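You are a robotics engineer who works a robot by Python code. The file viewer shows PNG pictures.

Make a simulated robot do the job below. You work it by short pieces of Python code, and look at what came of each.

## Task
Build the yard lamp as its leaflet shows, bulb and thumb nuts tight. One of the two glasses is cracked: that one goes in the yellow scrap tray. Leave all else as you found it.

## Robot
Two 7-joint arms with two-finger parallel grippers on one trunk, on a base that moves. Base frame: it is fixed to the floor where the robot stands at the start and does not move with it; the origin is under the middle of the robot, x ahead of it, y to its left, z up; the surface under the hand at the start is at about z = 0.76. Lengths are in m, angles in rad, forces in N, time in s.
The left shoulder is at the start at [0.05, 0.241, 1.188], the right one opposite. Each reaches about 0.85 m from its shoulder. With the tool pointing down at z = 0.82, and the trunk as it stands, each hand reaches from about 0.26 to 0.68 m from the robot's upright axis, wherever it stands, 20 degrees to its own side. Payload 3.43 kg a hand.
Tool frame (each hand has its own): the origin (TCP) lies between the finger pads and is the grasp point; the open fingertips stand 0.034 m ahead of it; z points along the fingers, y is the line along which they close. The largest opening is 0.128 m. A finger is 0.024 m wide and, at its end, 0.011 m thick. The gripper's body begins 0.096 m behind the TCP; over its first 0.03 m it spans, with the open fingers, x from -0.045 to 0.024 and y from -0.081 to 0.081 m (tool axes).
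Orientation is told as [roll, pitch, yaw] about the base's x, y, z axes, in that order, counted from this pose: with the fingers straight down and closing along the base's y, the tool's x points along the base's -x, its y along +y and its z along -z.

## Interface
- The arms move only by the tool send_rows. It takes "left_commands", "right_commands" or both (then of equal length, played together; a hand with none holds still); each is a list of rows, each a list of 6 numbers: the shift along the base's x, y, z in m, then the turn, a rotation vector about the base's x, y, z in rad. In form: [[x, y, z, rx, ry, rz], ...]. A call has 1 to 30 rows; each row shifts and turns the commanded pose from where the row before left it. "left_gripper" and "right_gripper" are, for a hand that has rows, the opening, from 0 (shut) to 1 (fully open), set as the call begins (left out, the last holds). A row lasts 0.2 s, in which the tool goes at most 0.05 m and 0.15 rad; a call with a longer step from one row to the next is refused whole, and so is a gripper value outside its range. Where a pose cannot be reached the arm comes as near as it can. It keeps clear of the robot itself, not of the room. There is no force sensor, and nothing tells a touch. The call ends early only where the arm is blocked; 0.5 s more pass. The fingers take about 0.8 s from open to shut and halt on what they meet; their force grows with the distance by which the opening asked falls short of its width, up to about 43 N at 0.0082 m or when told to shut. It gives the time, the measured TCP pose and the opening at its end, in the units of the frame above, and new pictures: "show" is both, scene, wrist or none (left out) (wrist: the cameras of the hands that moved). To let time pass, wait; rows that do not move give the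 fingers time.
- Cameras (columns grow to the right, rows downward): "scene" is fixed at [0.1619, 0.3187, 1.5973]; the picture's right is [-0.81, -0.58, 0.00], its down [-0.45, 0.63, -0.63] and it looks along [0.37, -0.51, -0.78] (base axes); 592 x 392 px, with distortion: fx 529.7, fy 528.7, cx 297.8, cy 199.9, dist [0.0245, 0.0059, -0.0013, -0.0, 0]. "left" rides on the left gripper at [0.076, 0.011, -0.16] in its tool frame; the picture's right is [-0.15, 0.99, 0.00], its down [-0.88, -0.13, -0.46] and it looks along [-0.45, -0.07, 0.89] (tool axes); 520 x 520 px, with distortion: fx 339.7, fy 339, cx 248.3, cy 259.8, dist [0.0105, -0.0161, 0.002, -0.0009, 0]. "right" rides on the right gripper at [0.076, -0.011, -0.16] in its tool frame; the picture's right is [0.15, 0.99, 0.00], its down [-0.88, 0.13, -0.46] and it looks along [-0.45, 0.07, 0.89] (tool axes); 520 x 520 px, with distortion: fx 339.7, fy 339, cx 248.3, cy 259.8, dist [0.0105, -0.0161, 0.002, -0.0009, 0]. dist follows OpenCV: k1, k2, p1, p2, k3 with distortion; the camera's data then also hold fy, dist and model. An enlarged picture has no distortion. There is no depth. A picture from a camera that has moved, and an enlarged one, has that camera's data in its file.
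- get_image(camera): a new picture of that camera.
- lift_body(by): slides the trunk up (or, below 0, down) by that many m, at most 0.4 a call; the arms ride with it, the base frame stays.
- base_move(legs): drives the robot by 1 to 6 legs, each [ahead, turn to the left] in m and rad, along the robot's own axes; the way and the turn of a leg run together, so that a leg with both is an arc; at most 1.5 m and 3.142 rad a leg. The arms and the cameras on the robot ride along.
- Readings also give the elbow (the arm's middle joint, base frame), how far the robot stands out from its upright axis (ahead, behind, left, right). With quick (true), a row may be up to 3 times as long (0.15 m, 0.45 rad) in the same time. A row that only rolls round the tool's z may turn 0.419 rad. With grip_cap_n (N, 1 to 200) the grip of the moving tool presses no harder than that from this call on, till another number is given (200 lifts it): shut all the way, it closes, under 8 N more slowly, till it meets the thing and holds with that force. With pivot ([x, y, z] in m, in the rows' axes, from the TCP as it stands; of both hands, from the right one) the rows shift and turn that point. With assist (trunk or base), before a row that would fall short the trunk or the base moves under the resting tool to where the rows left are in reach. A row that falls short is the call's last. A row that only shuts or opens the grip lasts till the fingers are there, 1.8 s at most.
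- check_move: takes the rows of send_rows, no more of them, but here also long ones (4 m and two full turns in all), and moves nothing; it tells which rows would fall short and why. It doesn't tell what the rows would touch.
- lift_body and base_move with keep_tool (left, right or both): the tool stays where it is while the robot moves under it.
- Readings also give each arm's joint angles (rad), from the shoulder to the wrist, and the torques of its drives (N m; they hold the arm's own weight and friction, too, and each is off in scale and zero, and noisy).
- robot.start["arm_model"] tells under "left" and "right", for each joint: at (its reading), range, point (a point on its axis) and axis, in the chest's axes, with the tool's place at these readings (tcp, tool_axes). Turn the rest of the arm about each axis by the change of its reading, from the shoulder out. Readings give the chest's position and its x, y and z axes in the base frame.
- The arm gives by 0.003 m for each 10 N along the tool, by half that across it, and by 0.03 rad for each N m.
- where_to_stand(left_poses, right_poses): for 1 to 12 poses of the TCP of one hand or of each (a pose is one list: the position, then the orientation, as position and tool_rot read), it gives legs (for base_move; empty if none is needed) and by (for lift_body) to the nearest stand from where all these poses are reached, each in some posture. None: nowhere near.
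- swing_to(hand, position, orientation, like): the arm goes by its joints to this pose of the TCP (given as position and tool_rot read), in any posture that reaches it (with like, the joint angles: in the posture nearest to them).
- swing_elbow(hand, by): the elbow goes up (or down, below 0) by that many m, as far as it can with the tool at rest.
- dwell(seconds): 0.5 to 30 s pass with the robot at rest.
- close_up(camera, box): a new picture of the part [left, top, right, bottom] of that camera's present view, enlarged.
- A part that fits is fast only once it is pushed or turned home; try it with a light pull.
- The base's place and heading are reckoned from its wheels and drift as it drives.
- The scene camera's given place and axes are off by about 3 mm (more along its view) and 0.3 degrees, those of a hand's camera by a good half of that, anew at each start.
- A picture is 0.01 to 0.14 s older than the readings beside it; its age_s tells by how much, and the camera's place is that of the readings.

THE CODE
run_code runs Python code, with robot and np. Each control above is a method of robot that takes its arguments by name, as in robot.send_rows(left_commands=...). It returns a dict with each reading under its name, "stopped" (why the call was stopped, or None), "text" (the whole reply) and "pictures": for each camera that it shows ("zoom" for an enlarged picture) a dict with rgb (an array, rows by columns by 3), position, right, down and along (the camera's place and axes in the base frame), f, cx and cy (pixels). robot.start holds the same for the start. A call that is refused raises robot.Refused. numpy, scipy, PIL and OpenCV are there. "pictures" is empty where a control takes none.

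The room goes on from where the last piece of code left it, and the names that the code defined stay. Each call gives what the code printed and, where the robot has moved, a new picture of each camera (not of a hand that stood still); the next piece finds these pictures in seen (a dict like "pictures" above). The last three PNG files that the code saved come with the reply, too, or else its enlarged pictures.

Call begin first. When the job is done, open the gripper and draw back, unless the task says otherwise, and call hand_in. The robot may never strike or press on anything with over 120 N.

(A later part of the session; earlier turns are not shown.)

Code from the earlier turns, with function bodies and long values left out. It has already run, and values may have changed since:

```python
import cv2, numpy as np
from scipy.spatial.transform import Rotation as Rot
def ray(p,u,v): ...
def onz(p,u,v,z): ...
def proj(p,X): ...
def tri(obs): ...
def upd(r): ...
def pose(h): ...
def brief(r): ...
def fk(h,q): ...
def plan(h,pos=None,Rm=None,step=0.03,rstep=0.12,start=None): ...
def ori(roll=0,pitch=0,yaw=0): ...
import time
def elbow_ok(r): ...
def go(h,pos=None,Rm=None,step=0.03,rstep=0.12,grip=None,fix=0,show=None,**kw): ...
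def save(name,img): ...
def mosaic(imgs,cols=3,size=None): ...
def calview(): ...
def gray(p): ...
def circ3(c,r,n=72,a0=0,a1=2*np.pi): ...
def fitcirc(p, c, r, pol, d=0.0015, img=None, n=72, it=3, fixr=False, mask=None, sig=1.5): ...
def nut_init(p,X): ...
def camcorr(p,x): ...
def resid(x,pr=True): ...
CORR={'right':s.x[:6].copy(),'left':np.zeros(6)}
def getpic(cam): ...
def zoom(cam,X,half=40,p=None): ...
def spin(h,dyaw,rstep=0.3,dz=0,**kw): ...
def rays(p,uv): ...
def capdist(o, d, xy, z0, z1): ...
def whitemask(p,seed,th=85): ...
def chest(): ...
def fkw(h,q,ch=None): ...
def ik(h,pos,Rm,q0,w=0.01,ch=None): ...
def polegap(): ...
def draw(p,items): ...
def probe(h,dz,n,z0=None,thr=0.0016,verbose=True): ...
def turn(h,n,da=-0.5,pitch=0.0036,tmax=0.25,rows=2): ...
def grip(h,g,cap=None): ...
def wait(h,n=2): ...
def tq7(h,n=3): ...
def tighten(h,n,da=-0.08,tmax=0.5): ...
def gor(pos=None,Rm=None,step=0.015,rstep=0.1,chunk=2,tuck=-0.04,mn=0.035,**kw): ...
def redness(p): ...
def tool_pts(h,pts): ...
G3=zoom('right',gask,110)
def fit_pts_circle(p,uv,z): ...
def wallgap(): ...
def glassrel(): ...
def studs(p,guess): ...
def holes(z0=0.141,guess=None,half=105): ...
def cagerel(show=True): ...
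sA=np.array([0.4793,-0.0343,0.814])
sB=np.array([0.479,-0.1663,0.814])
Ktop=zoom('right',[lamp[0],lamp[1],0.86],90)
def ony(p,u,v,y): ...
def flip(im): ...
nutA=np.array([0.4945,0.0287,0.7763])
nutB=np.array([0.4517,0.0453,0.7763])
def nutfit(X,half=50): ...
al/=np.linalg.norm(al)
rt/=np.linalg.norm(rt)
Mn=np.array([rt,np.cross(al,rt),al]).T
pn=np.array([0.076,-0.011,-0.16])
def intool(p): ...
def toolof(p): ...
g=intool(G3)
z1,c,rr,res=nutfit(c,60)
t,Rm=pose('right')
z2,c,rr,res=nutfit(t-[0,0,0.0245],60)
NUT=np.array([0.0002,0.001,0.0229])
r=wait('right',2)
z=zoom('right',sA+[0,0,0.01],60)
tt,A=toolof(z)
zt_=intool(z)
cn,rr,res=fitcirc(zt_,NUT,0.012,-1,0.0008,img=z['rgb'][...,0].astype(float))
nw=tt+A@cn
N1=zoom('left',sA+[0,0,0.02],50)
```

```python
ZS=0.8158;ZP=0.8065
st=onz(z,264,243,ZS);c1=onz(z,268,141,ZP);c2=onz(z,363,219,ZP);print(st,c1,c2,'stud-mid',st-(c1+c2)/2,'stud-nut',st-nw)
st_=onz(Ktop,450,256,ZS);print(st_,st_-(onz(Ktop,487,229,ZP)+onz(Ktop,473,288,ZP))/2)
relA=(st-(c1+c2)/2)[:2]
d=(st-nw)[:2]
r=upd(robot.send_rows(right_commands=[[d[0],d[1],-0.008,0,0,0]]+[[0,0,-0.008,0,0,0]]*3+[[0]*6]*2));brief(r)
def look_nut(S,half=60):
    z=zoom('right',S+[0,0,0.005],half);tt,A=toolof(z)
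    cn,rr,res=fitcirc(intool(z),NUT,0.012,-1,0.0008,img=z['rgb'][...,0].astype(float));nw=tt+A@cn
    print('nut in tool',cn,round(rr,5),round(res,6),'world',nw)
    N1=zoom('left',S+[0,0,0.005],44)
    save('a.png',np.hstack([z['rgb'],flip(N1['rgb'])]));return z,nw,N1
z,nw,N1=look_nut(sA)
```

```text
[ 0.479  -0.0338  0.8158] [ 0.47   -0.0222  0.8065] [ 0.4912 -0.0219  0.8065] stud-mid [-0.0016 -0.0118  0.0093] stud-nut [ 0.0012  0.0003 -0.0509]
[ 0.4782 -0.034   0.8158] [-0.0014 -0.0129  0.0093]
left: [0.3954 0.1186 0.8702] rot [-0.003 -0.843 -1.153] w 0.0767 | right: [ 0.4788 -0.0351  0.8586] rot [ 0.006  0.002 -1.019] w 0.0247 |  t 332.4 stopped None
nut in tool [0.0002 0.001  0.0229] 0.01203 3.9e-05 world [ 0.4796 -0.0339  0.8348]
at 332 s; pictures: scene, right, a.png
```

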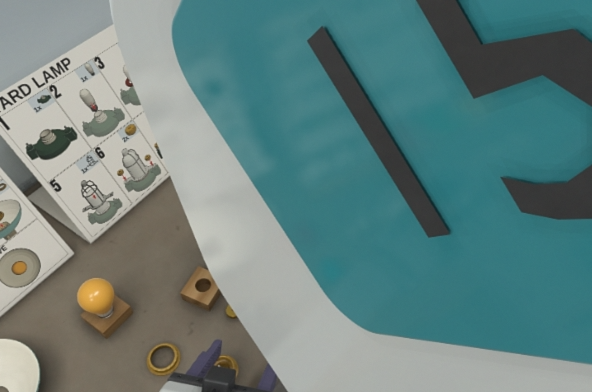

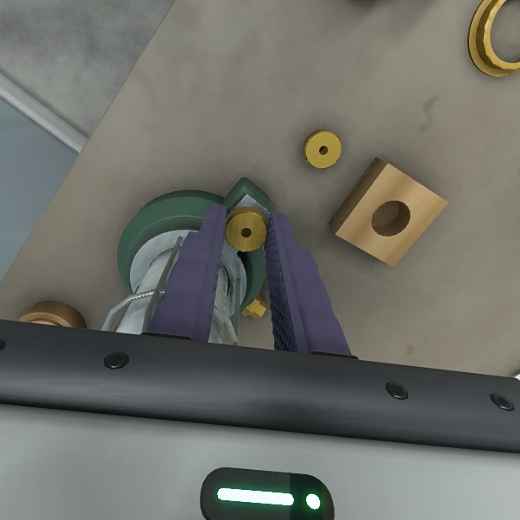

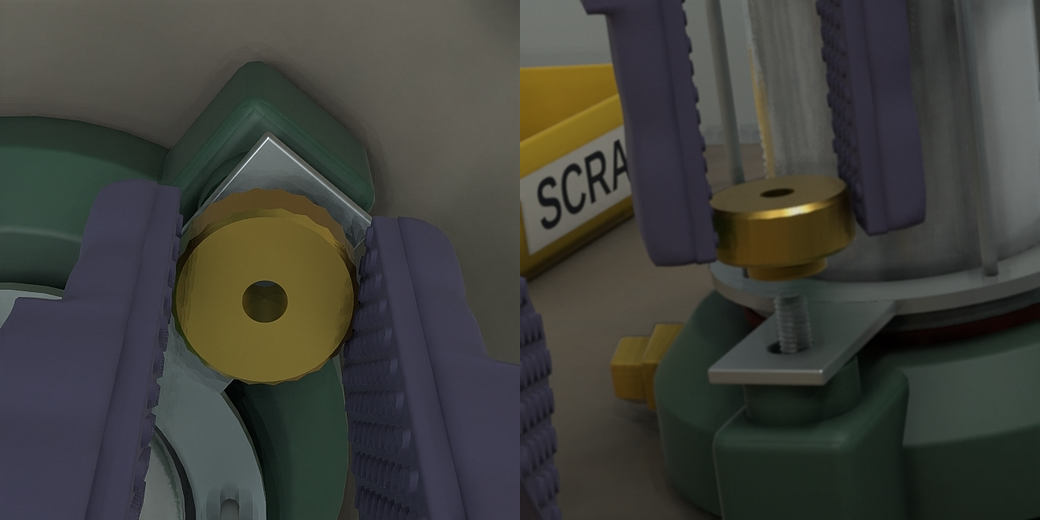

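```python
st2=onz(z,268,134,ZP)[:2]+(st-c1)[:2]+[0,-0.0004];d=st2-nw[:2];print(d)
r=upd(robot.send_rows(right_commands=[[d[0]*0.5,d[1]*0.5,-0.002,0,0,0],[0]*6]));brief(r)
zc=probe('right',-0.0015,6,z0=0.856,thr=0.002)
z,nw,N1=look_nut(sA)
```

```text
[-0.0004 -0.0003]
left: [0.3953 0.1186 0.8702] rot [-0.003 -0.843 -1.153] w 0.0767 | right: [ 0.4784 -0.0349  0.8559] rot [ 0.006  0.002 -1.019] w 0.0247 |  t 332.9 stopped None
0.8545 [ 0.4795 -0.0348  0.8554] err 0.9 [0.006, 0.002, -1.019] 0.0247 [12.43, 3.16, 6.41, 2.95] 
0.853 [ 0.4772 -0.0354  0.8549] err 1.9 [0.006, 0.002, -1.019] 0.0247 [12.25, 2.9, 6.17, 3.21] 
0.8515 [ 0.4788 -0.0356  0.8516] err 0.1 [0.006, 0.002, -1.019] 0.0247 [12.18, 3.01, 6.26, 2.88] 
0.85 [ 0.4785 -0.0346  0.8519] err 1.9 [0.006, 0.001, -1.017] 0.0247 [11.55, 2.53, 5.49, 3.03] 
0.8485 [ 0.4784 -0.035   0.8486] err 0.1 [0.004, 0.002, -1.017] 0.0247 [12.49, 2.75, 6.2, 3.68] 
0.847 [ 0.4783 -0.035   0.8486] err 1.6 [0.004, 0.001, -1.017] 0.0247 [10.55, 1.61, 5.38, 3.24] 
nut in tool [0.0001 0.001  0.0229] 0.012 2.3e-05 world [ 0.4784 -0.0334  0.8246]
at 336 s; pictures: scene, right, a.png
```

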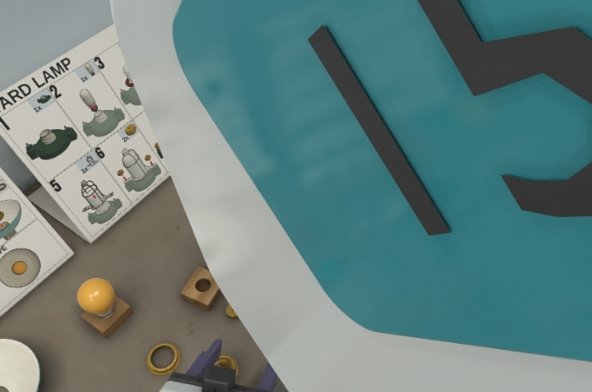

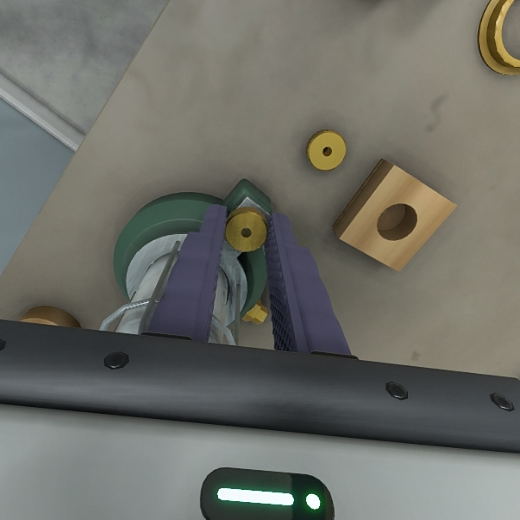

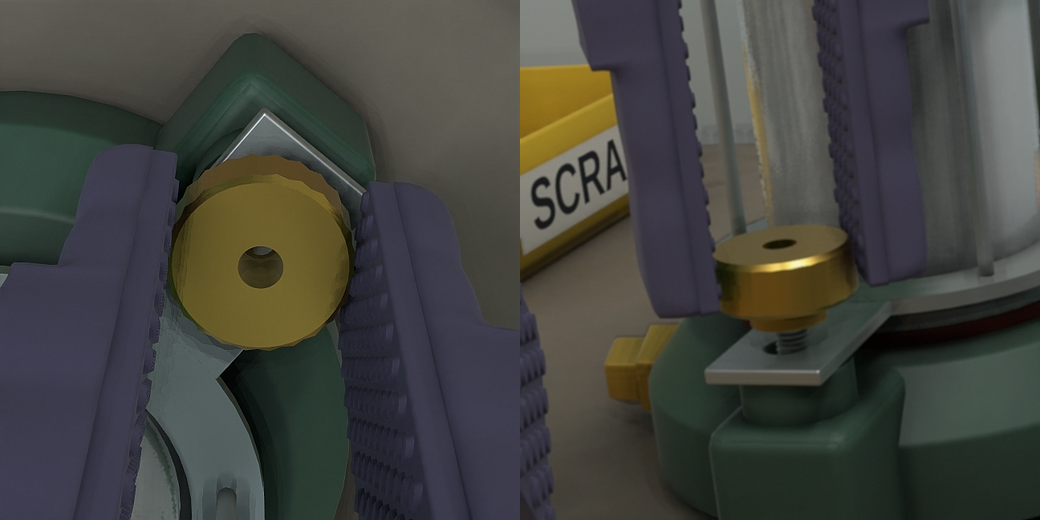

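```python
r=turn('right',4,da=-0.275,pitch=0.0015,tmax=0.2)
z,nw,N1=look_nut(sA)
```

```text
[ 0.4784 -0.0349  0.8486] [0.004, 0.001, -1.298] 0.0247 q7 2.063 tq [11.16, 2.33, 5.93, 3.9, 0.89, 0.48, 0.05] L [0.3953, 0.1185, 0.8701] 
[ 0.4784 -0.0348  0.8486] [0.002, -0.004, -1.571] 0.0247 q7 2.335 tq [11.83, 2.71, 6.36, 3.69, 0.19, 0.17, 0.03] L [0.3953, 0.1186, 0.8702] 
[ 0.4785 -0.0348  0.8485] [0.002, -0.001, -1.847] 0.0247 q7 2.602 tq [11.86, 3.06, 6.32, 3.0, 0.13, 0.03, 0.03] L [0.3953, 0.1186, 0.8702] 
[ 0.4786 -0.0348  0.8485] [0.005, -0.003, -2.124] 0.0247 q7 2.871 tq [11.8, 3.23, 6.27, 3.16, 0.04, -0.08, 0.05] L [0.3953, 0.1186, 0.8702] 
nut in tool [0.0001 0.001  0.0229] 0.01199 1.9e-05 world [ 0.4802 -0.0332  0.8258]
at 339 s; pictures: scene, right, a.png
```

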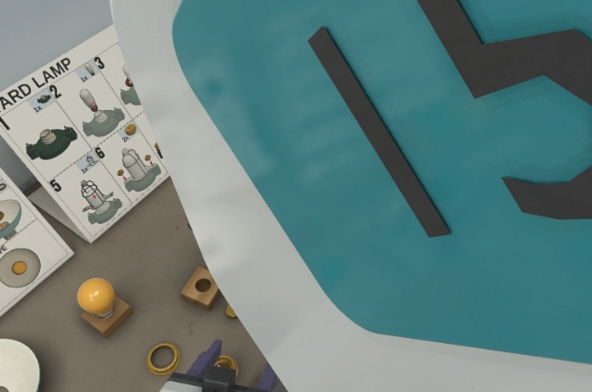

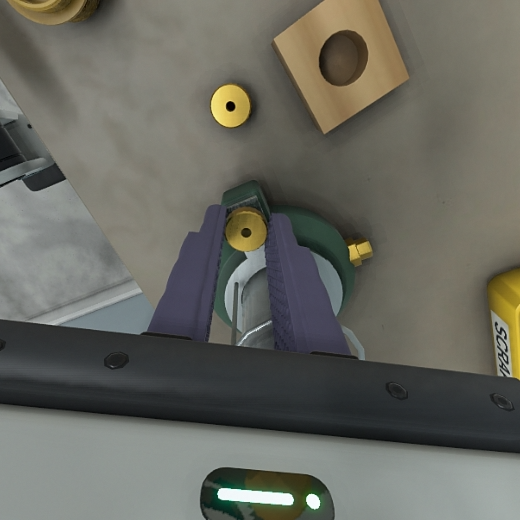

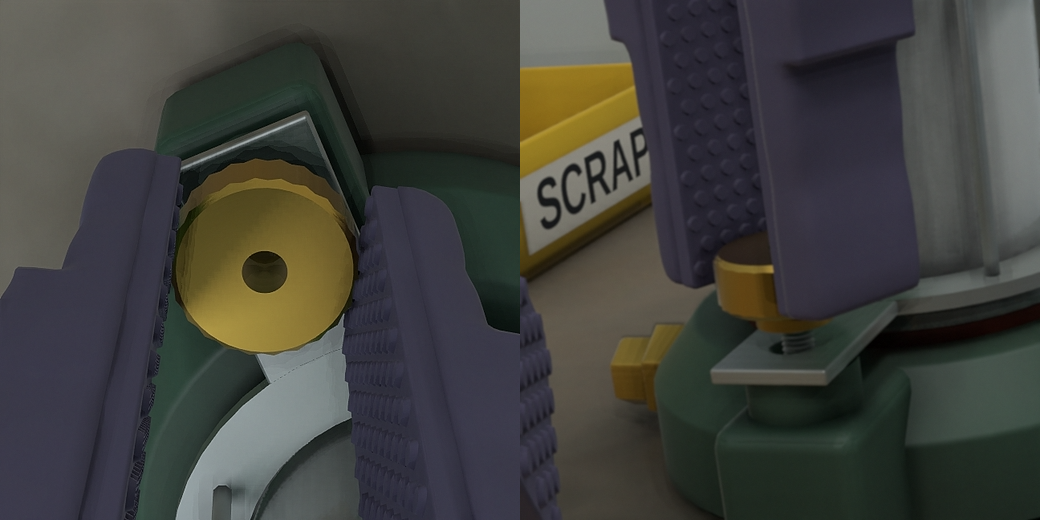

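```python
def stroke(span=1.1,pitch=0.001,cap=20,tmax=0.14,n=4,op=0.255):
    r=grip('right',op)
    r=upd(robot.send_rows(right_commands=[[0,0,0,0,0,span/4]]*4+[[0]*6]))
    if r['stopped']: print('STOPPED',r['stopped']);return 'stopped'
    ya=r['right_tool_rot'][2];pa=r['right_position']
    r=grip('right',0,cap);w=r['right_width'];ts=[]
    for k in range(n):
        r=upd(robot.send_rows(right_commands=[[0,0,-pitch*span/n/(2*np.pi),0,0,-span/n]]));ts.append(r['right_joint torques'][6])
        if r['stopped'] or ts[-1]>tmax:break
    print(pa,'->',r['right_position'],'yaw',ya,r['right_tool_rot'][2],'w',w,r['right_width'],'t7',ts,'t1',r['right_joint torques'][0],'gap',round(wallgap(),3),r['stopped'] or '')
    if r['stopped']: return 'stopped'
    if ts[-1]>tmax: return 'tight'
    return None
ims=[flip(N1['rgb'])[160:420,130:390]]
for i in range(4):
    s=stroke()
    ims.append(flip(zoom('left',sA+[0,0,0.005],44)['rgb'])[160:420,130:390])
    if s:break
save('a.png',np.hstack(ims))
```

```text
[0.4783, -0.0347, 0.8484] -> [0.4791, -0.0346, 0.8485] yaw -1.02 -2.128 w 0.025 0.025 t7 [0.06, 0.01, 0.06, 0.02] t1 11.02 gap 0.079 
[0.4789, -0.0333, 0.8481] -> [0.4803, -0.0339, 0.8476] yaw -1.021 -2.126 w 0.0248 0.0248 t7 [0.05, 0.05, 0.03, 0.06] t1 11.9 gap 0.08 
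[0.478, -0.0343, 0.8476] -> [0.4797, -0.0334, 0.8478] yaw -1.02 -2.125 w 0.0247 0.0247 t7 [0.05, -0.06, -0.02, 0.06] t1 12.29 gap 0.077 
[0.4772, -0.0351, 0.8466] -> [0.4785, -0.0332, 0.8464] yaw -1.021 -2.123 w 0.0249 0.0249 t7 [-0.05, -0.03, -0.01, 0.05] t1 13.4 gap 0.078
at 365 s; pictures: scene, a.png
```

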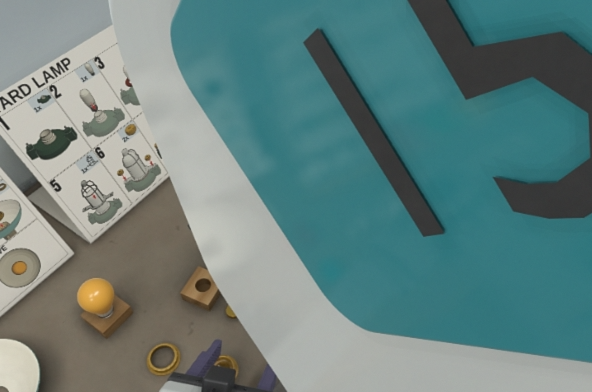

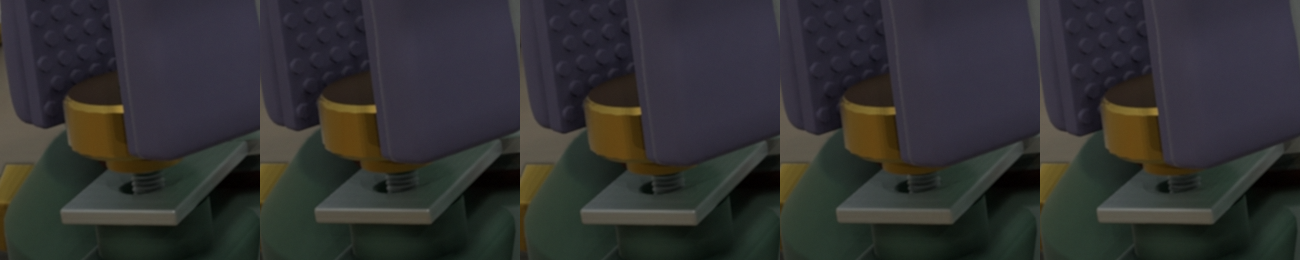

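```python
def strokes(N,S,every=2,**kw):
    ims=[];s=None
    for i in range(N):
        s=stroke(**kw)
        if s or i%every==every-1: ims.append(flip(zoom('left',S+[0,0,0.005],44)['rgb'])[160:420,130:390])
        if s:break
    save('a.png',np.hstack(ims));print(i+1,s);return s
t_=time.time();s=strokes(10,sA);print(time.time()-t_)
```

```text
[0.4779, -0.0334, 0.8471] -> [0.4784, -0.0335, 0.847] yaw -1.018 -2.129 w 0.0245 0.0245 t7 [0.07, 0.01, 0.01, 0.04] t1 13.87 gap 0.079 
[0.4796, -0.0345, 0.8466] -> [0.4788, -0.0325, 0.8466] yaw -1.022 -2.121 w 0.025 0.025 t7 [-0.03, 0.0, 0.02, 0.06] t1 11.29 gap 0.075 
[0.4783, -0.0333, 0.8469] -> [0.4788, -0.0339, 0.8461] yaw -1.019 -2.13 w 0.0245 0.0245 t7 [0.04, 0.05, 0.05, 0.05] t1 11.27 gap 0.078 
[0.4777, -0.0358, 0.8474] -> [0.4782, -0.0354, 0.8474] yaw -1.018 -2.124 w 0.0245 0.0244 t7 [0.07, -0.04, 0.03, 0.05] t1 11.97 gap 0.078 
[0.4784, -0.0352, 0.8478] -> [0.4784, -0.0352, 0.8476] yaw -1.022 -2.126 w 0.0248 0.0247 t7 [0.05, 0.03, 0.02, 0.07] t1 10.97 gap 0.078 
[0.479, -0.0343, 0.8491] -> [0.4783, -0.0352, 0.8472] yaw -1.021 -2.125 w 0.0245 0.0245 t7 [-0.02, 0.01, 0.01, 0.02] t1 11.87 gap 0.078 
[0.4784, -0.0326, 0.8474] -> [0.4797, -0.034, 0.8482] yaw -1.018 -2.125 w 0.0249 0.025 t7 [-0.05, 0.06, 0.05, 0.07] t1 9.95 gap 0.08 
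[0.4784, -0.0335, 0.8469] -> [0.4786, -0.0348, 0.8463] yaw -1.018 -2.124 w 0.0247 0.0243 t7 [0.07, -0.03, 0.02, 0.07] t1 11.96 gap 0.08 
[0.4777, -0.0343, 0.8484] -> [0.4782, -0.0358, 0.847] yaw -1.021 -2.125 w 0.025 0.025 t7 [0.04, -0.04, 0.03, 0.06] t1 11.81 gap 0.078 
[0.4798, -0.0336, 0.8477] -> [0.4791, -0.0345, 0.8471] yaw -1.018 -2.125 w 0.0247 0.0247 t7 [0.04, 0.03, 0.02, -0.04] t1 14.0 gap 0.076 
10 None
58.708853244781494
at 427 s; pictures: scene, a.png
```

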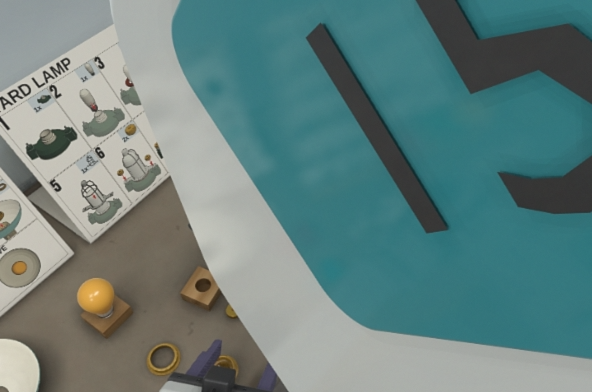

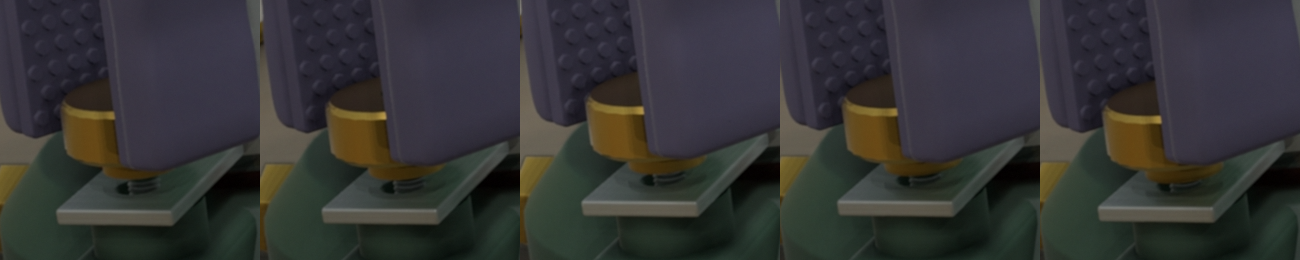

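```python
r=grip('right',0.255);r=upd(robot.send_rows(right_commands=[[0,0,-0.0015,0,0,0]]))
s=strokes(12,sA)
```

```text
[0.4778, -0.0348, 0.846] -> [0.4786, -0.0342, 0.8457] yaw -1.019 -2.126 w 0.0246 0.0246 t7 [0.07, 0.03, 0.05, 0.05] t1 11.04 gap 0.078 
[0.478, -0.0345, 0.8462] -> [0.4775, -0.0344, 0.8458] yaw -1.022 -2.126 w 0.0251 0.025 t7 [0.07, -0.01, 0.04, -0.06] t1 11.74 gap 0.074 
[0.4771, -0.0355, 0.8465] -> [0.4781, -0.0343, 0.8464] yaw -1.02 -2.128 w 0.0248 0.0248 t7 [0.01, -0.04, -0.02, 0.05] t1 11.89 gap 0.08 
[0.478, -0.0343, 0.8465] -> [0.478, -0.0343, 0.8464] yaw -1.023 -2.129 w 0.0249 0.0248 t7 [-0.09, 0.06, 0.05, 0.03] t1 10.68 gap 0.079 
[0.4776, -0.0345, 0.8458] -> [0.4782, -0.0344, 0.8464] yaw -1.019 -2.125 w 0.0247 0.0248 t7 [0.02, 0.03, -0.05, 0.05] t1 11.92 gap 0.078 
[0.478, -0.0342, 0.8462] -> [0.4784, -0.0337, 0.8449] yaw -1.02 -2.125 w 0.0249 0.0246 t7 [-0.06, 0.05, -0.04, 0.03] t1 14.42 gap 0.084 
[0.4782, -0.0347, 0.8456] -> [0.4786, -0.0343, 0.8454] yaw -1.02 -2.122 w 0.0252 0.0252 t7 [-0.01, 0.05, 0.05, 0.05] t1 11.44 gap 0.078 
[0.4787, -0.0355, 0.8468] -> [0.4778, -0.0341, 0.8474] yaw -1.022 -2.128 w 0.0247 0.0247 t7 [0.0, -0.04, 0.06, 0.05] t1 11.24 gap 0.077 
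[0.479, -0.0326, 0.8474] -> [0.4794, -0.0328, 0.8472] yaw -1.02 -2.126 w 0.0248 0.0247 t7 [0.04, 0.01, 0.03, -0.01] t1 11.87 gap 0.077 
[0.4769, -0.0342, 0.8463] -> [0.4774, -0.0339, 0.8461] yaw -1.022 -2.127 w 0.0248 0.0248 t7 [-0.05, 0.06, 0.03, 0.04] t1 11.89 gap 0.077 
[0.4772, -0.0341, 0.8466] -> [0.4767, -0.0339, 0.8465] yaw -1.022 -2.127 w 0.0249 0.0246 t7 [0.05, 0.07, 0.01, 0.06] t1 13.99 gap 0.079 
[0.4797, -0.0342, 0.8465] -> [0.4799, -0.0339, 0.8467] yaw -1.02 -2.124 w 0.0249 0.025 t7 [0.05, -0.01, 0.02, 0.06] t1 14.14 gap 0.079 
12 None
at 501 s; pictures: scene, a.png
```

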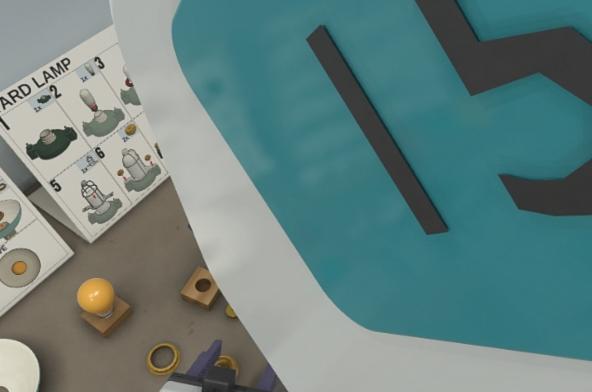

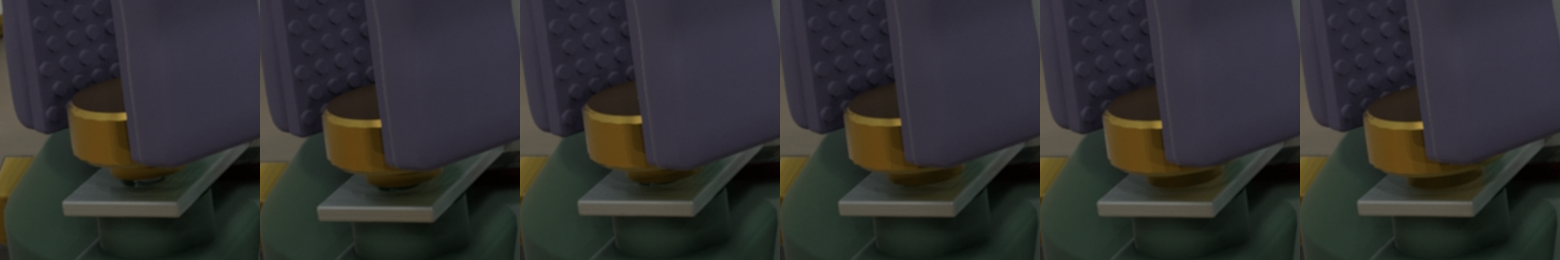

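```python
r=grip('right',0.255);r=upd(robot.send_rows(right_commands=[[-0.0005,0,-0.0028,0,0,0]]))
s=strokes(6,sA,every=1,tmax=0.12,n=6)
```

```text
[0.477, -0.0352, 0.8439] -> [0.4787, -0.034, 0.844] yaw -1.023 -2.124 w 0.0249 0.0249 t7 [0.03, 0.06, 0.04, 0.04, 0.04, 0.06] t1 10.9 gap 0.078 
[0.4783, -0.0344, 0.8439] -> [0.4788, -0.0341, 0.8437] yaw -1.021 -2.118 w 0.0251 0.0245 t7 [0.07, 0.11, 0.09, 0.03, 0.12, 0.15] t1 11.22 gap 0.075 
2 tight
at 516 s; pictures: scene, a.png
```

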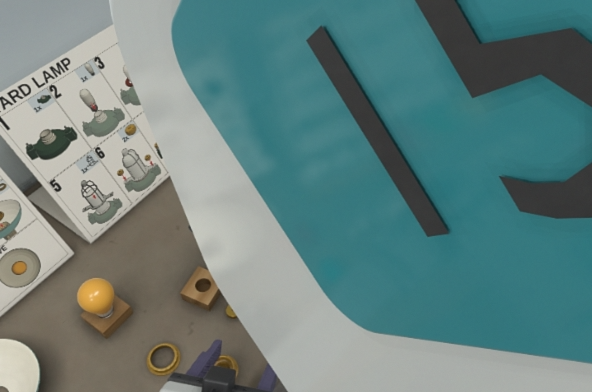

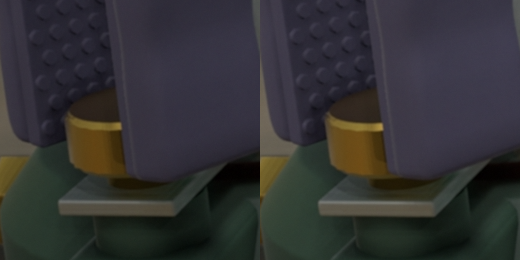

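```python
r=grip('right',0.28)
r=upd(robot.send_rows(right_commands=[[0,0,0,0,0,0.275]]*2+[[0]*6]))
r=upd(robot.send_rows(right_commands=[[0,0,0.008,0,0,0]]*4));brief(r)
Nside=zoom('left',sA+[0,0,0.0],44)
r=gor([nutA[0],nutA[1],0.87],ori(0,0,-np.pi/2),step=0.015,chunk=12,right_gripper=0.31)
r=gor([nutA[0],nutA[1],0.835],ori(0,0,-np.pi/2),step=0.012,chunk=12);r=wait('right',2);brief(r)
z,c,rr,res=nutfit(nutA,70);tt,A=toolof(z);e=A.T@(c-tt);print(c,rr,res,tt,e)
save('a.png',np.hstack([z['rgb'],flip(Nside['rgb'])]))
```

```text
left: [0.3953 0.1187 0.8698] rot [-0.002 -0.844 -1.151] w 0.0767 | right: [ 0.4778 -0.0341  0.8769] rot [ 0.006  0.002 -1.569] w 0.0356 |  t 519.1 stopped None
gap 0.11 [0.2891, -0.1926, 1.1108] [1.04, 0.7, -1.248, 1.681, 1.169, -1.576, 2.45]
gap 0.118 [0.2844, -0.1852, 1.0961] [0.986, 0.674, -1.271, 1.621, 1.122, -1.517, 2.436]
left: [0.3938 0.1193 0.8683] rot [-0.002 -0.844 -1.151] w 0.0767 | right: [0.4938 0.0291 0.8341] rot [-0.004 -0.005 -1.578] w 0.04 |  t 522.1 stopped None
[0.4969 0.0295 0.7763] 0.01197571191207559 1.9019054982236973e-05 [0.4939 0.0293 0.832 ] [0.0004 0.0033 0.0557]
at 522 s; pictures: scene, right, a.png
```

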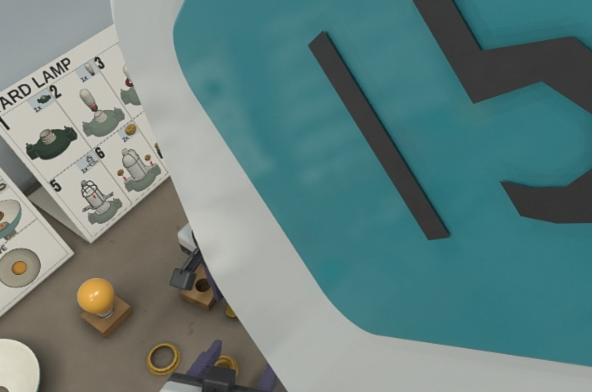

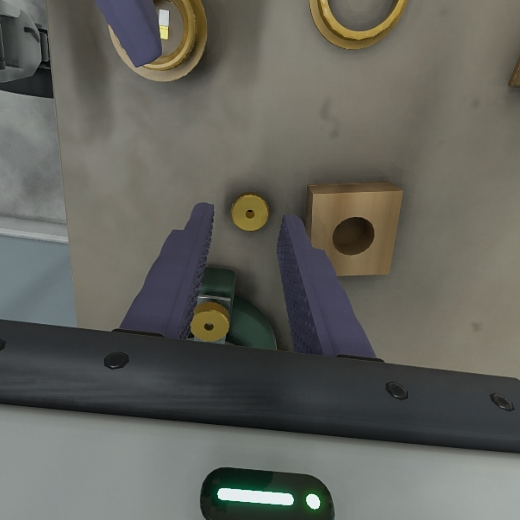

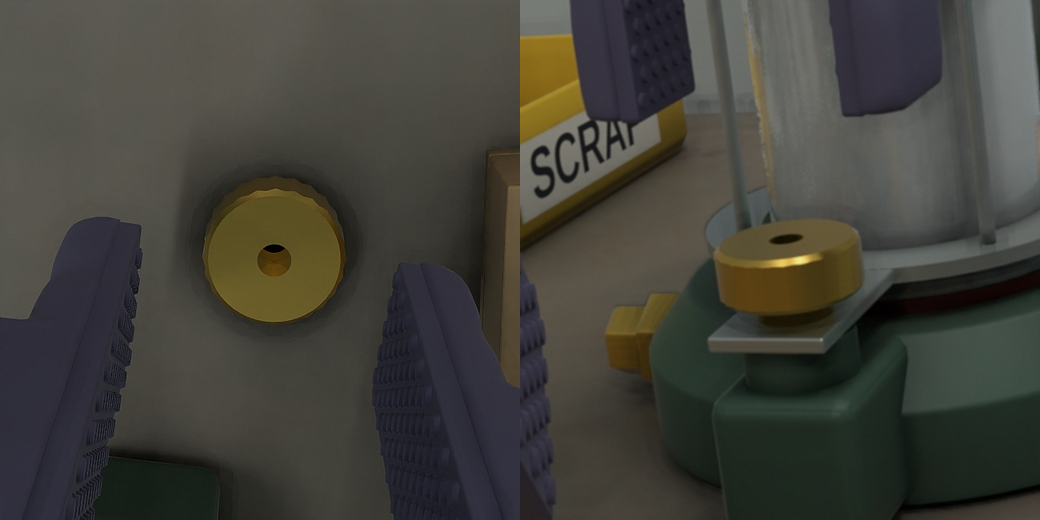

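```python
r=upd(robot.send_rows(right_commands=[[0.0018,0.0003,-0.011,0,0,0]]+[[0,0,-0.0113,0,0,0]]*2+[[0]*6]*2));brief(r)
for k in range(3):
    z,c,rr,res=nutfit(c,60);tt,A=toolof(z);e=A.T@(c-tt);print(c,rr,res,tt,e)
    d=A@np.array([e[0]-0.0001,e[1]-0.001,0]);dz=0.8002-pose('right')[0][2]
    if np.linalg.norm(d)<0.0007 and abs(dz)<0.001:break
    r=upd(robot.send_rows(right_commands=[[d[0]*0.7,d[1]*0.7,dz*0.7,0,0,0],[0]*6,[0]*6]));brief(r)
r=grip('right',0,20);brief(r);zpick=r['right_position'][2]
z1,c,rr,res=nutfit(c,60);tt,A=toolof(z1);NUT=A.T@(c-tt);print(c,rr,res,tt,NUT)
r=upd(robot.send_rows(right_commands=[[0,0,0.008,0,0,0]]*2+[[0,0,0.015,0,0,0]]*3+[[0]*6]));brief(r)
N1=zoom('left',pose('right')[0]-[0,0,0.03],50)
save('a.png',np.hstack([z1['rgb'],flip(N1['rgb'])]))
```

```text
left: [0.3938 0.1192 0.8684] rot [-0.002 -0.844 -1.151] w 0.0767 | right: [0.4962 0.0272 0.8019] rot [-0.006 -0.005 -1.578] w 0.04 |  t 523.3 stopped None
[0.4957 0.0308 0.7763] 0.012576871776478586 0.00011969822689027534 [0.4951 0.0292 0.7993] [0.0016 0.0007 0.023 ]
left: [0.3938 0.1192 0.8683] rot [-0.002 -0.844 -1.151] w 0.0767 | right: [0.495  0.03   0.8001] rot [-0.004 -0.005 -1.578] w 0.04 |  t 524.0 stopped None
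[0.4969 0.0296 0.7763] 0.012081449146098346 1.813663034750529e-05 [0.4961 0.0307 0.7998] [-0.001   0.0009  0.0235]
left: [0.3938 0.1193 0.8683] rot [-0.002 -0.844 -1.151] w 0.0767 | right: [0.495  0.0301 0.8002] rot [-0.004 -0.005 -1.578] w 0.04 |  t 524.7 stopped None
[0.4969 0.0297 0.7763] 0.012085913282546948 1.9066565118463184e-05 [0.4961 0.0308 0.7999] [-0.0011  0.0008  0.0236]
left: [0.3938 0.1193 0.8683] rot [-0.002 -0.844 -1.151] w 0.0767 | right: [0.495  0.0281 0.7987] rot [-0.004 -0.005 -1.578] w 0.04 |  t 525.4 stopped None
left: [0.3938 0.1193 0.8683] rot [-0.002 -0.844 -1.151] w 0.0767 | right: [0.4949 0.028  0.7985] rot [-0.006 -0.005 -1.578] w 0.0253 |  t 526.8 stopped None
[0.4967 0.0311 0.7763] 0.012633251496718758 0.00011648868413538863 [0.4959 0.0297 0.7986] [0.0015 0.001  0.0223]
left: [0.3939 0.1193 0.8683] rot [-0.002 -0.844 -1.151] w 0.0767 | right: [0.4957 0.0274 0.8612] rot [-0.006 -0.005 -1.578] w 0.0253 |  t 528.3 stopped None
at 528 s; pictures: scene, right, a.png
```

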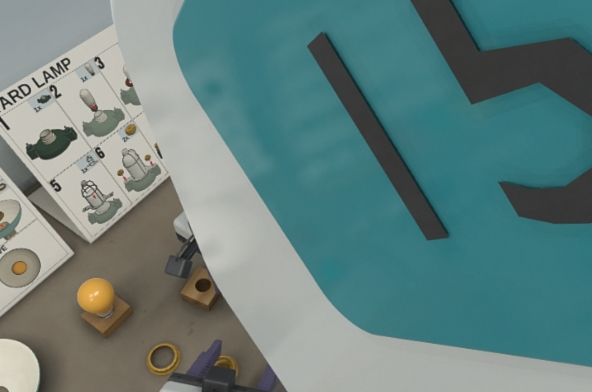

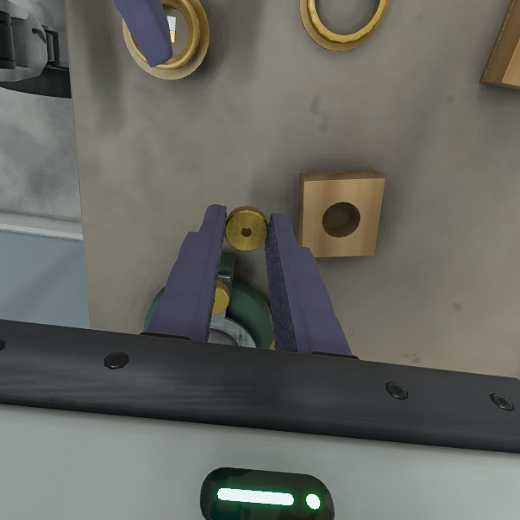

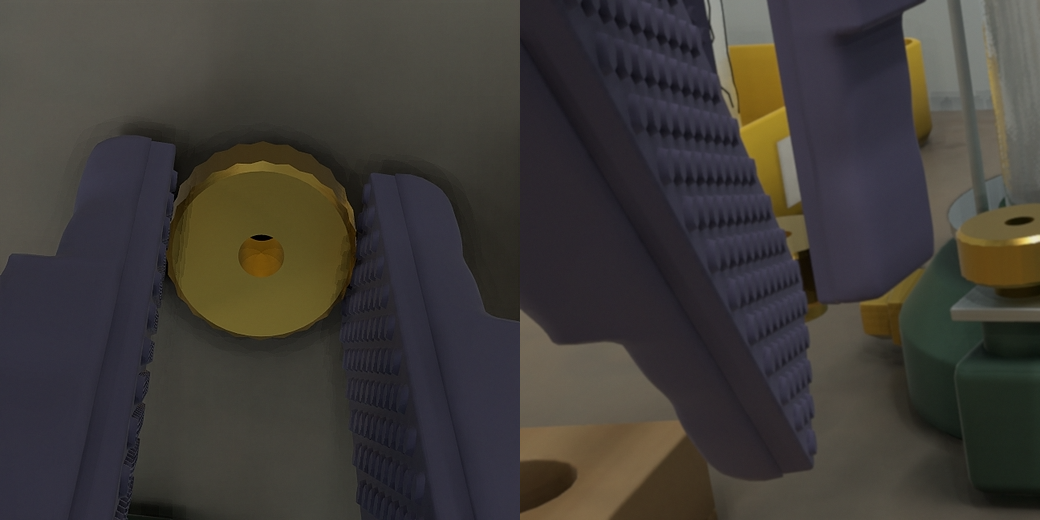

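```python
zt_=intool(z1);g=onz(zt_,261,256,0.0218);print(g)
cn,rr,res=fitcirc(zt_,g,0.012,-1,0.0005,img=z1['rgb'][...,0].astype(float));print(cn,rr,res)
print(fitcirc(zt_,g,0.003,1,0.0005,img=z1['rgb'][...,1].astype(float),n=36))
NUT=cn
r=gor([0.49,0.0,0.995],ori(0,0,-np.pi/2),step=0.02,chunk=12);brief(r)
r=spin('right',np.pi+0.55,0.14);brief(r)
r=gor([0.479,-0.168,0.99],ori(0,0,np.pi/2+0.55),step=0.018,chunk=2);brief(r)
for pos,tl_,yaw in [([0.33,-0.02,0.86],0.7,-1.1),([0.33,-0.02,0.86],0.8,-1.2),([0.33,-0.02,0.86],0.85,-1.3)]:
    print(robot.check_move(left_commands=plan('left',pos,ori(0,-tl_,yaw),step=0.02))['text'])
```

```text
[0.001  0.001  0.0218]
[0.001  0.001  0.0218] 0.01196017696488227 2.2302172933363895e-05
(array([0.001 , 0.001 , 0.0218]), np.float64(0.0030826980014775802), np.float64(1.969648412732507e-05))
gap 0.092 [0.2917, -0.2112, 1.1635] [1.223, 0.787, -1.117, 1.787, 1.37, -1.82, 2.456]
left: [0.3938 0.1193 0.8682] rot [-0.004 -0.844 -1.151] w 0.0767 | right: [ 0.4901 -0.0009  0.9944] rot [-0.003 -0.003 -1.568] w 0.0253 |  t 530.2 stopped None
left: [0.3938 0.1192 0.8683] rot [-0.004 -0.844 -1.151] w 0.0767 | right: [0.4906 0.0016 0.9948] rot [0.001 0.001 2.123] w 0.0253 |  t 536.0 stopped None
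tuck -> 0.039
gap 0.025 [0.2035, -0.2779, 1.1691] [1.061, 1.124, -0.923, 1.679, 1.375, -1.77, -1.686]
left: [0.3938 0.1193 0.8683] rot [-0.002 -0.844 -1.151] w 0.0767 | right: [ 0.4777 -0.169   0.988 ] rot [ 0.    -0.003  2.12 ] w 0.0253 |  t 541.0 stopped None
every row is in reach
every row is in reach
every row is in reach
at 541 s; pictures: scene, right
```

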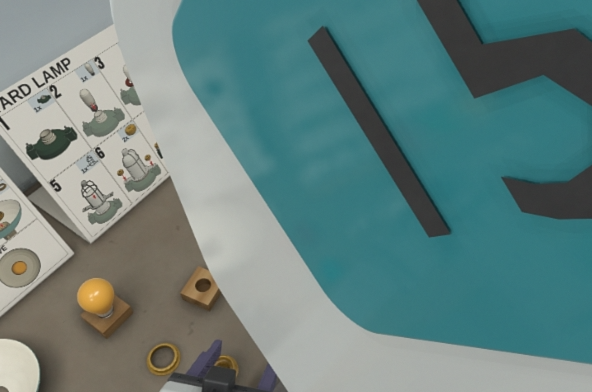

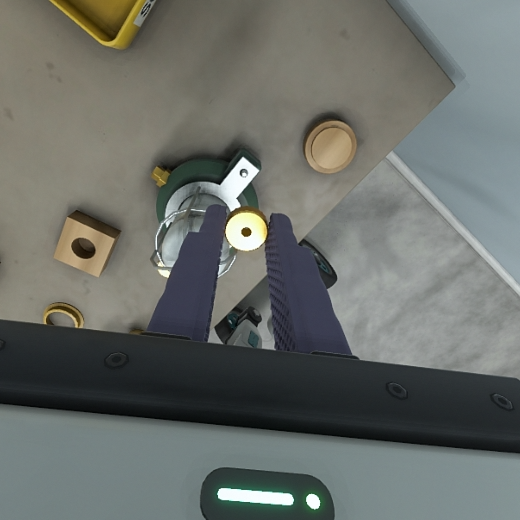

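```python
r=upd(robot.swing_elbow(hand='right',by=-0.06));print(wallgap())
r=go('left',[0.33,-0.02,0.86],ori(0,-0.75,-1.12),step=0.02);brief(r);print(r['left_joint angles'],r['left_elbow'])
RF=ori(0,0,np.pi/2+0.55)
r=gor([0.4795,-0.1655,0.94],RF,step=0.015,chunk=2,mn=0.045);brief(r)
r=gor([0.4795,-0.1655,0.897],RF,step=0.012,chunk=2,mn=0.045);r=wait('right',2);brief(r)
def look_nut(S,half=60):
    z=zoom('right',S+[0,0,0.005],half);tt,A=toolof(z)
    cn,rr,res=fitcirc(intool(z),NUT,0.012,-1,0.0004,img=z['rgb'][...,0].astype(float));nw=tt+A@cn
    print('nut in tool',cn,round(rr,5),round(res,6),'world',nw)
    N1=zoom('left',S+[0,0,0.005],44)
    save('a.png',np.hstack([draw(z,[(circ3([nw[0],nw[1],ZS],0.0025,18),(255,0,0))]),flip(N1['rgb'])]));return z,nw,N1
z,nw,N1=look_nut(sB)
```

```text
0.05099999999999999
left: [ 0.3295 -0.0196  0.8599] rot [ 0.009 -0.751 -1.123] w 0.0767 | right: [ 0.4789 -0.1688  0.9906] rot [ 0.    -0.001  2.121] w 0.0253 |  t 544.3 stopped None
[1.108, -0.173, -1.881, 1.658, -2.728, 0.983, -2.023] [0.3591, 0.4021, 1.0924]
tuck -> 0.063
gap 0.05 [0.2014, -0.253, 1.1033] [0.691, 0.958, -0.524, 1.665, 1.121, -1.854, -1.765]
left: [ 0.3294 -0.0195  0.8599] rot [ 0.009 -0.754 -1.123] w 0.0767 | right: [ 0.4801 -0.1669  0.9382] rot [ 0.    -0.003  2.12 ] w 0.0253 |  t 546.8 stopped None
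gap 0.053 [0.1922, -0.25, 1.0875] [0.618, 0.946, -0.55, 1.648, 1.07, -1.758, -1.772]
left: [ 0.3295 -0.0195  0.8599] rot [ 0.009 -0.754 -1.123] w 0.0767 | right: [ 0.478  -0.1648  0.8978] rot [0.002 0.008 2.121] w 0.0253 |  t 548.8 stopped None
nut in tool [0.001  0.001  0.0218] 0.01198 2.1e-05 world [ 0.4768 -0.1653  0.8759]
at 549 s; pictures: scene, right, left, a.png
```

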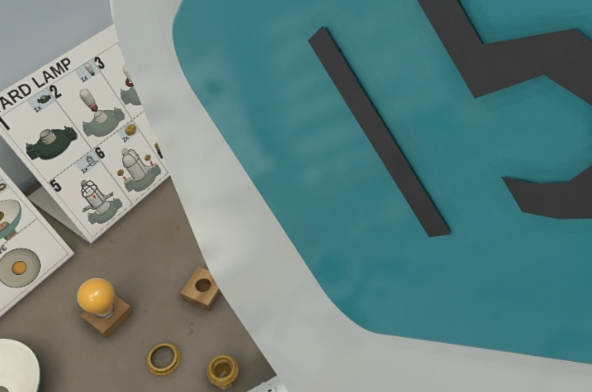

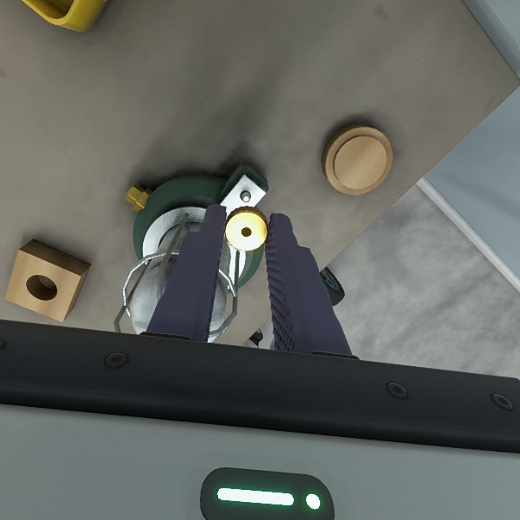

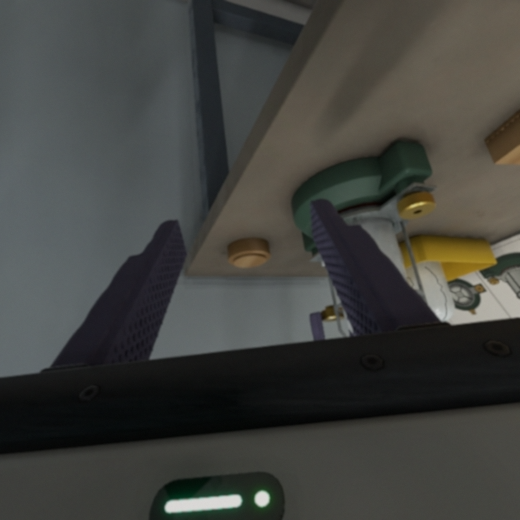

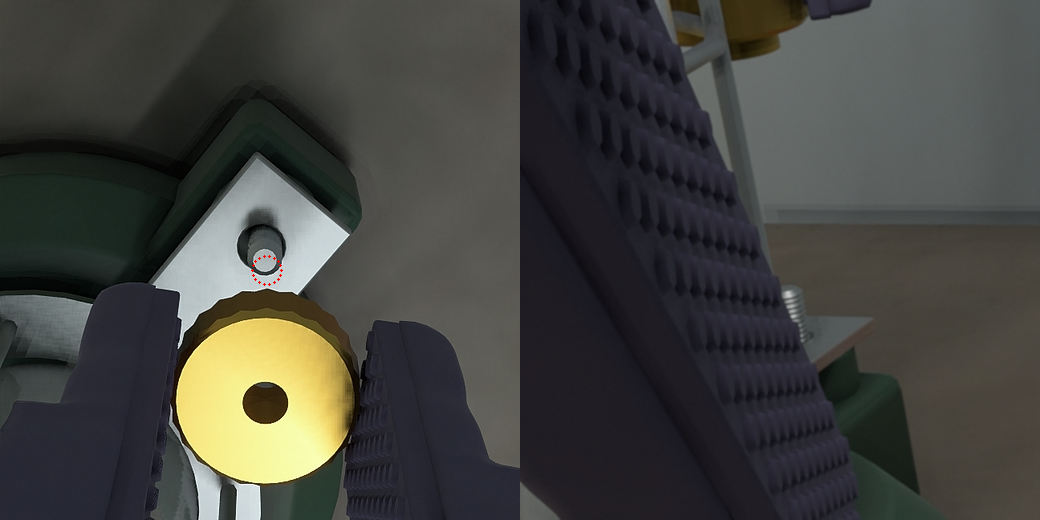

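```python
st=onz(z,264,260,ZS);c1=onz(z,257,152,ZP);print(st,c1,'stud-nut',st-nw)
d=(st-nw)[:2]
r=grip('left',1.0)
r=upd(robot.send_rows(right_commands=[[d[0],d[1],-0.008,0,-0.003,0]]+[[0,0,-0.0082,0,0,0]]*4+[[0]*6]*2));brief(r);print(wallgap())
z,nw,N1=look_nut(sB)
```

```text
[ 0.4782 -0.1663  0.8158] [ 0.4896 -0.178   0.8065] stud-nut [ 0.0015 -0.0011 -0.0601]
left: [ 0.3295 -0.0196  0.86  ] rot [ 0.009 -0.754 -1.123] w 0.128 | right: [ 0.4812 -0.1646  0.8559] rot [-0.007  0.004  2.12 ] w 0.0253 |  t 551.5 stopped None
0.058099999999999985
nut in tool [0.001  0.001  0.0218] 0.01198 1.9e-05 world [ 0.4805 -0.165   0.8318]
at 552 s; pictures: scene, right, left, a.png
```

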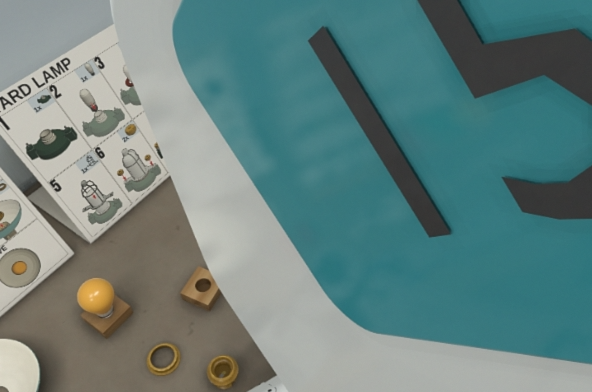

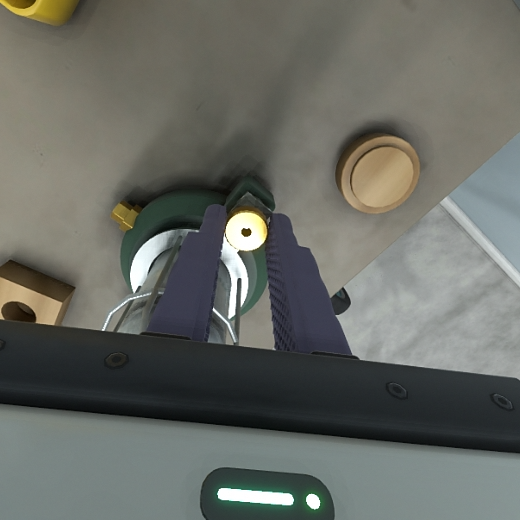

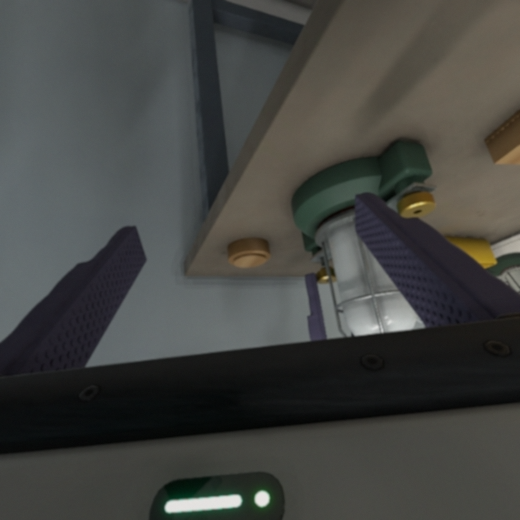

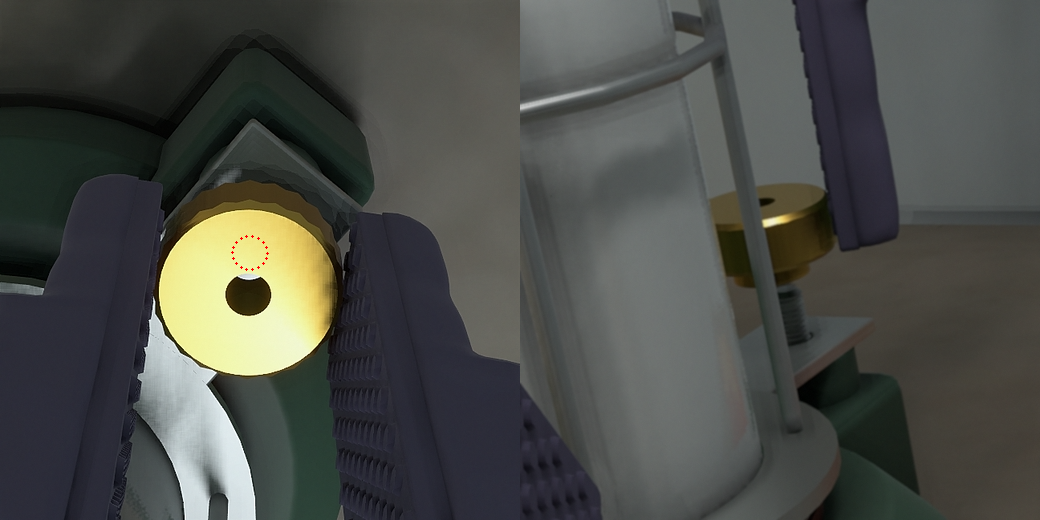

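```python
st2=onz(z,252,119,ZP)[:2]+(st-c1)[:2];d=st2-nw[:2];print(d)
r=upd(robot.send_rows(right_commands=[[d[0]*0.8,d[1]*0.8,0,0.003,0,0],[0]*6,[0]*6]));brief(r)
z,nw,N1=look_nut(sB)
```

```text
[-0.0006 -0.0016]
left: [ 0.3295 -0.0196  0.8599] rot [ 0.009 -0.754 -1.123] w 0.128 | right: [ 0.4791 -0.1665  0.8544] rot [-0.007  0.004  2.12 ] w 0.0253 |  t 552.2 stopped None
nut in tool [0.001  0.001  0.0218] 0.01198 1.9e-05 world [ 0.479  -0.1676  0.8336]
at 552 s; pictures: scene, a.png
```

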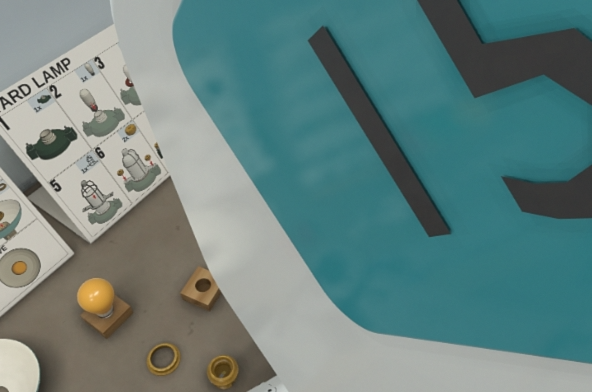

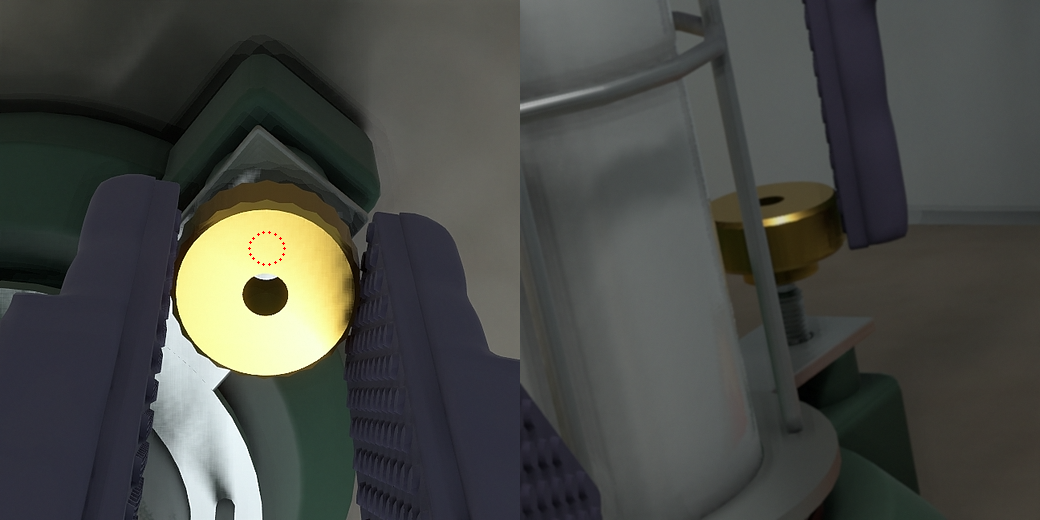

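```python
st2=onz(z,259,125,ZP)[:2]+(st-c1)[:2];d=st2-nw[:2];print(d)
r=upd(robot.send_rows(right_commands=[[d[0]*0.3,d[1]*0.3,-0.001,0,0,0],[0]*6]));brief(r)
zc=probe('right',-0.0015,6,z0=0.8545,thr=0.0026)
z,nw,N1=look_nut(sB)
```

```text
[-0.0005  0.0004]
left: [ 0.3295 -0.0196  0.8599] rot [ 0.009 -0.754 -1.123] w 0.128 | right: [ 0.4789 -0.1667  0.8545] rot [-0.005  0.006  2.119] w 0.0253 |  t 552.8 stopped None
0.853 [ 0.4772 -0.1669  0.8522] err -0.8 [-0.005, 0.006, 2.119] 0.0253 [11.0, 7.99, 6.09, 3.94] 
0.8515 [ 0.48   -0.1659  0.8524] err 0.9 [-0.005, 0.006, 2.119] 0.0253 [10.82, 7.32, 5.85, 4.14] 
0.85 [ 0.4789 -0.1672  0.8512] err 1.2 [-0.005, 0.006, 2.119] 0.0253 [10.7, 7.34, 5.66, 3.9] 
0.8485 [ 0.4787 -0.1671  0.849 ] err 0.5 [-0.005, 0.006, 2.119] 0.0253 [10.88, 7.7, 5.99, 3.75] 
0.847 [ 0.4789 -0.1665  0.8478] err 0.8 [-0.005, 0.006, 2.119] 0.0253 [11.17, 8.04, 6.17, 3.68] 
0.8455 [ 0.4789 -0.1664  0.8478] err 2.3 [-0.007, 0.005, 2.118] 0.0253 [10.81, 7.05, 5.34, 3.08] 
nut in tool [0.0011 0.001  0.0218] 0.012 2e-05 world [ 0.4792 -0.1675  0.8251]
at 556 s; pictures: scene, right, a.png
```

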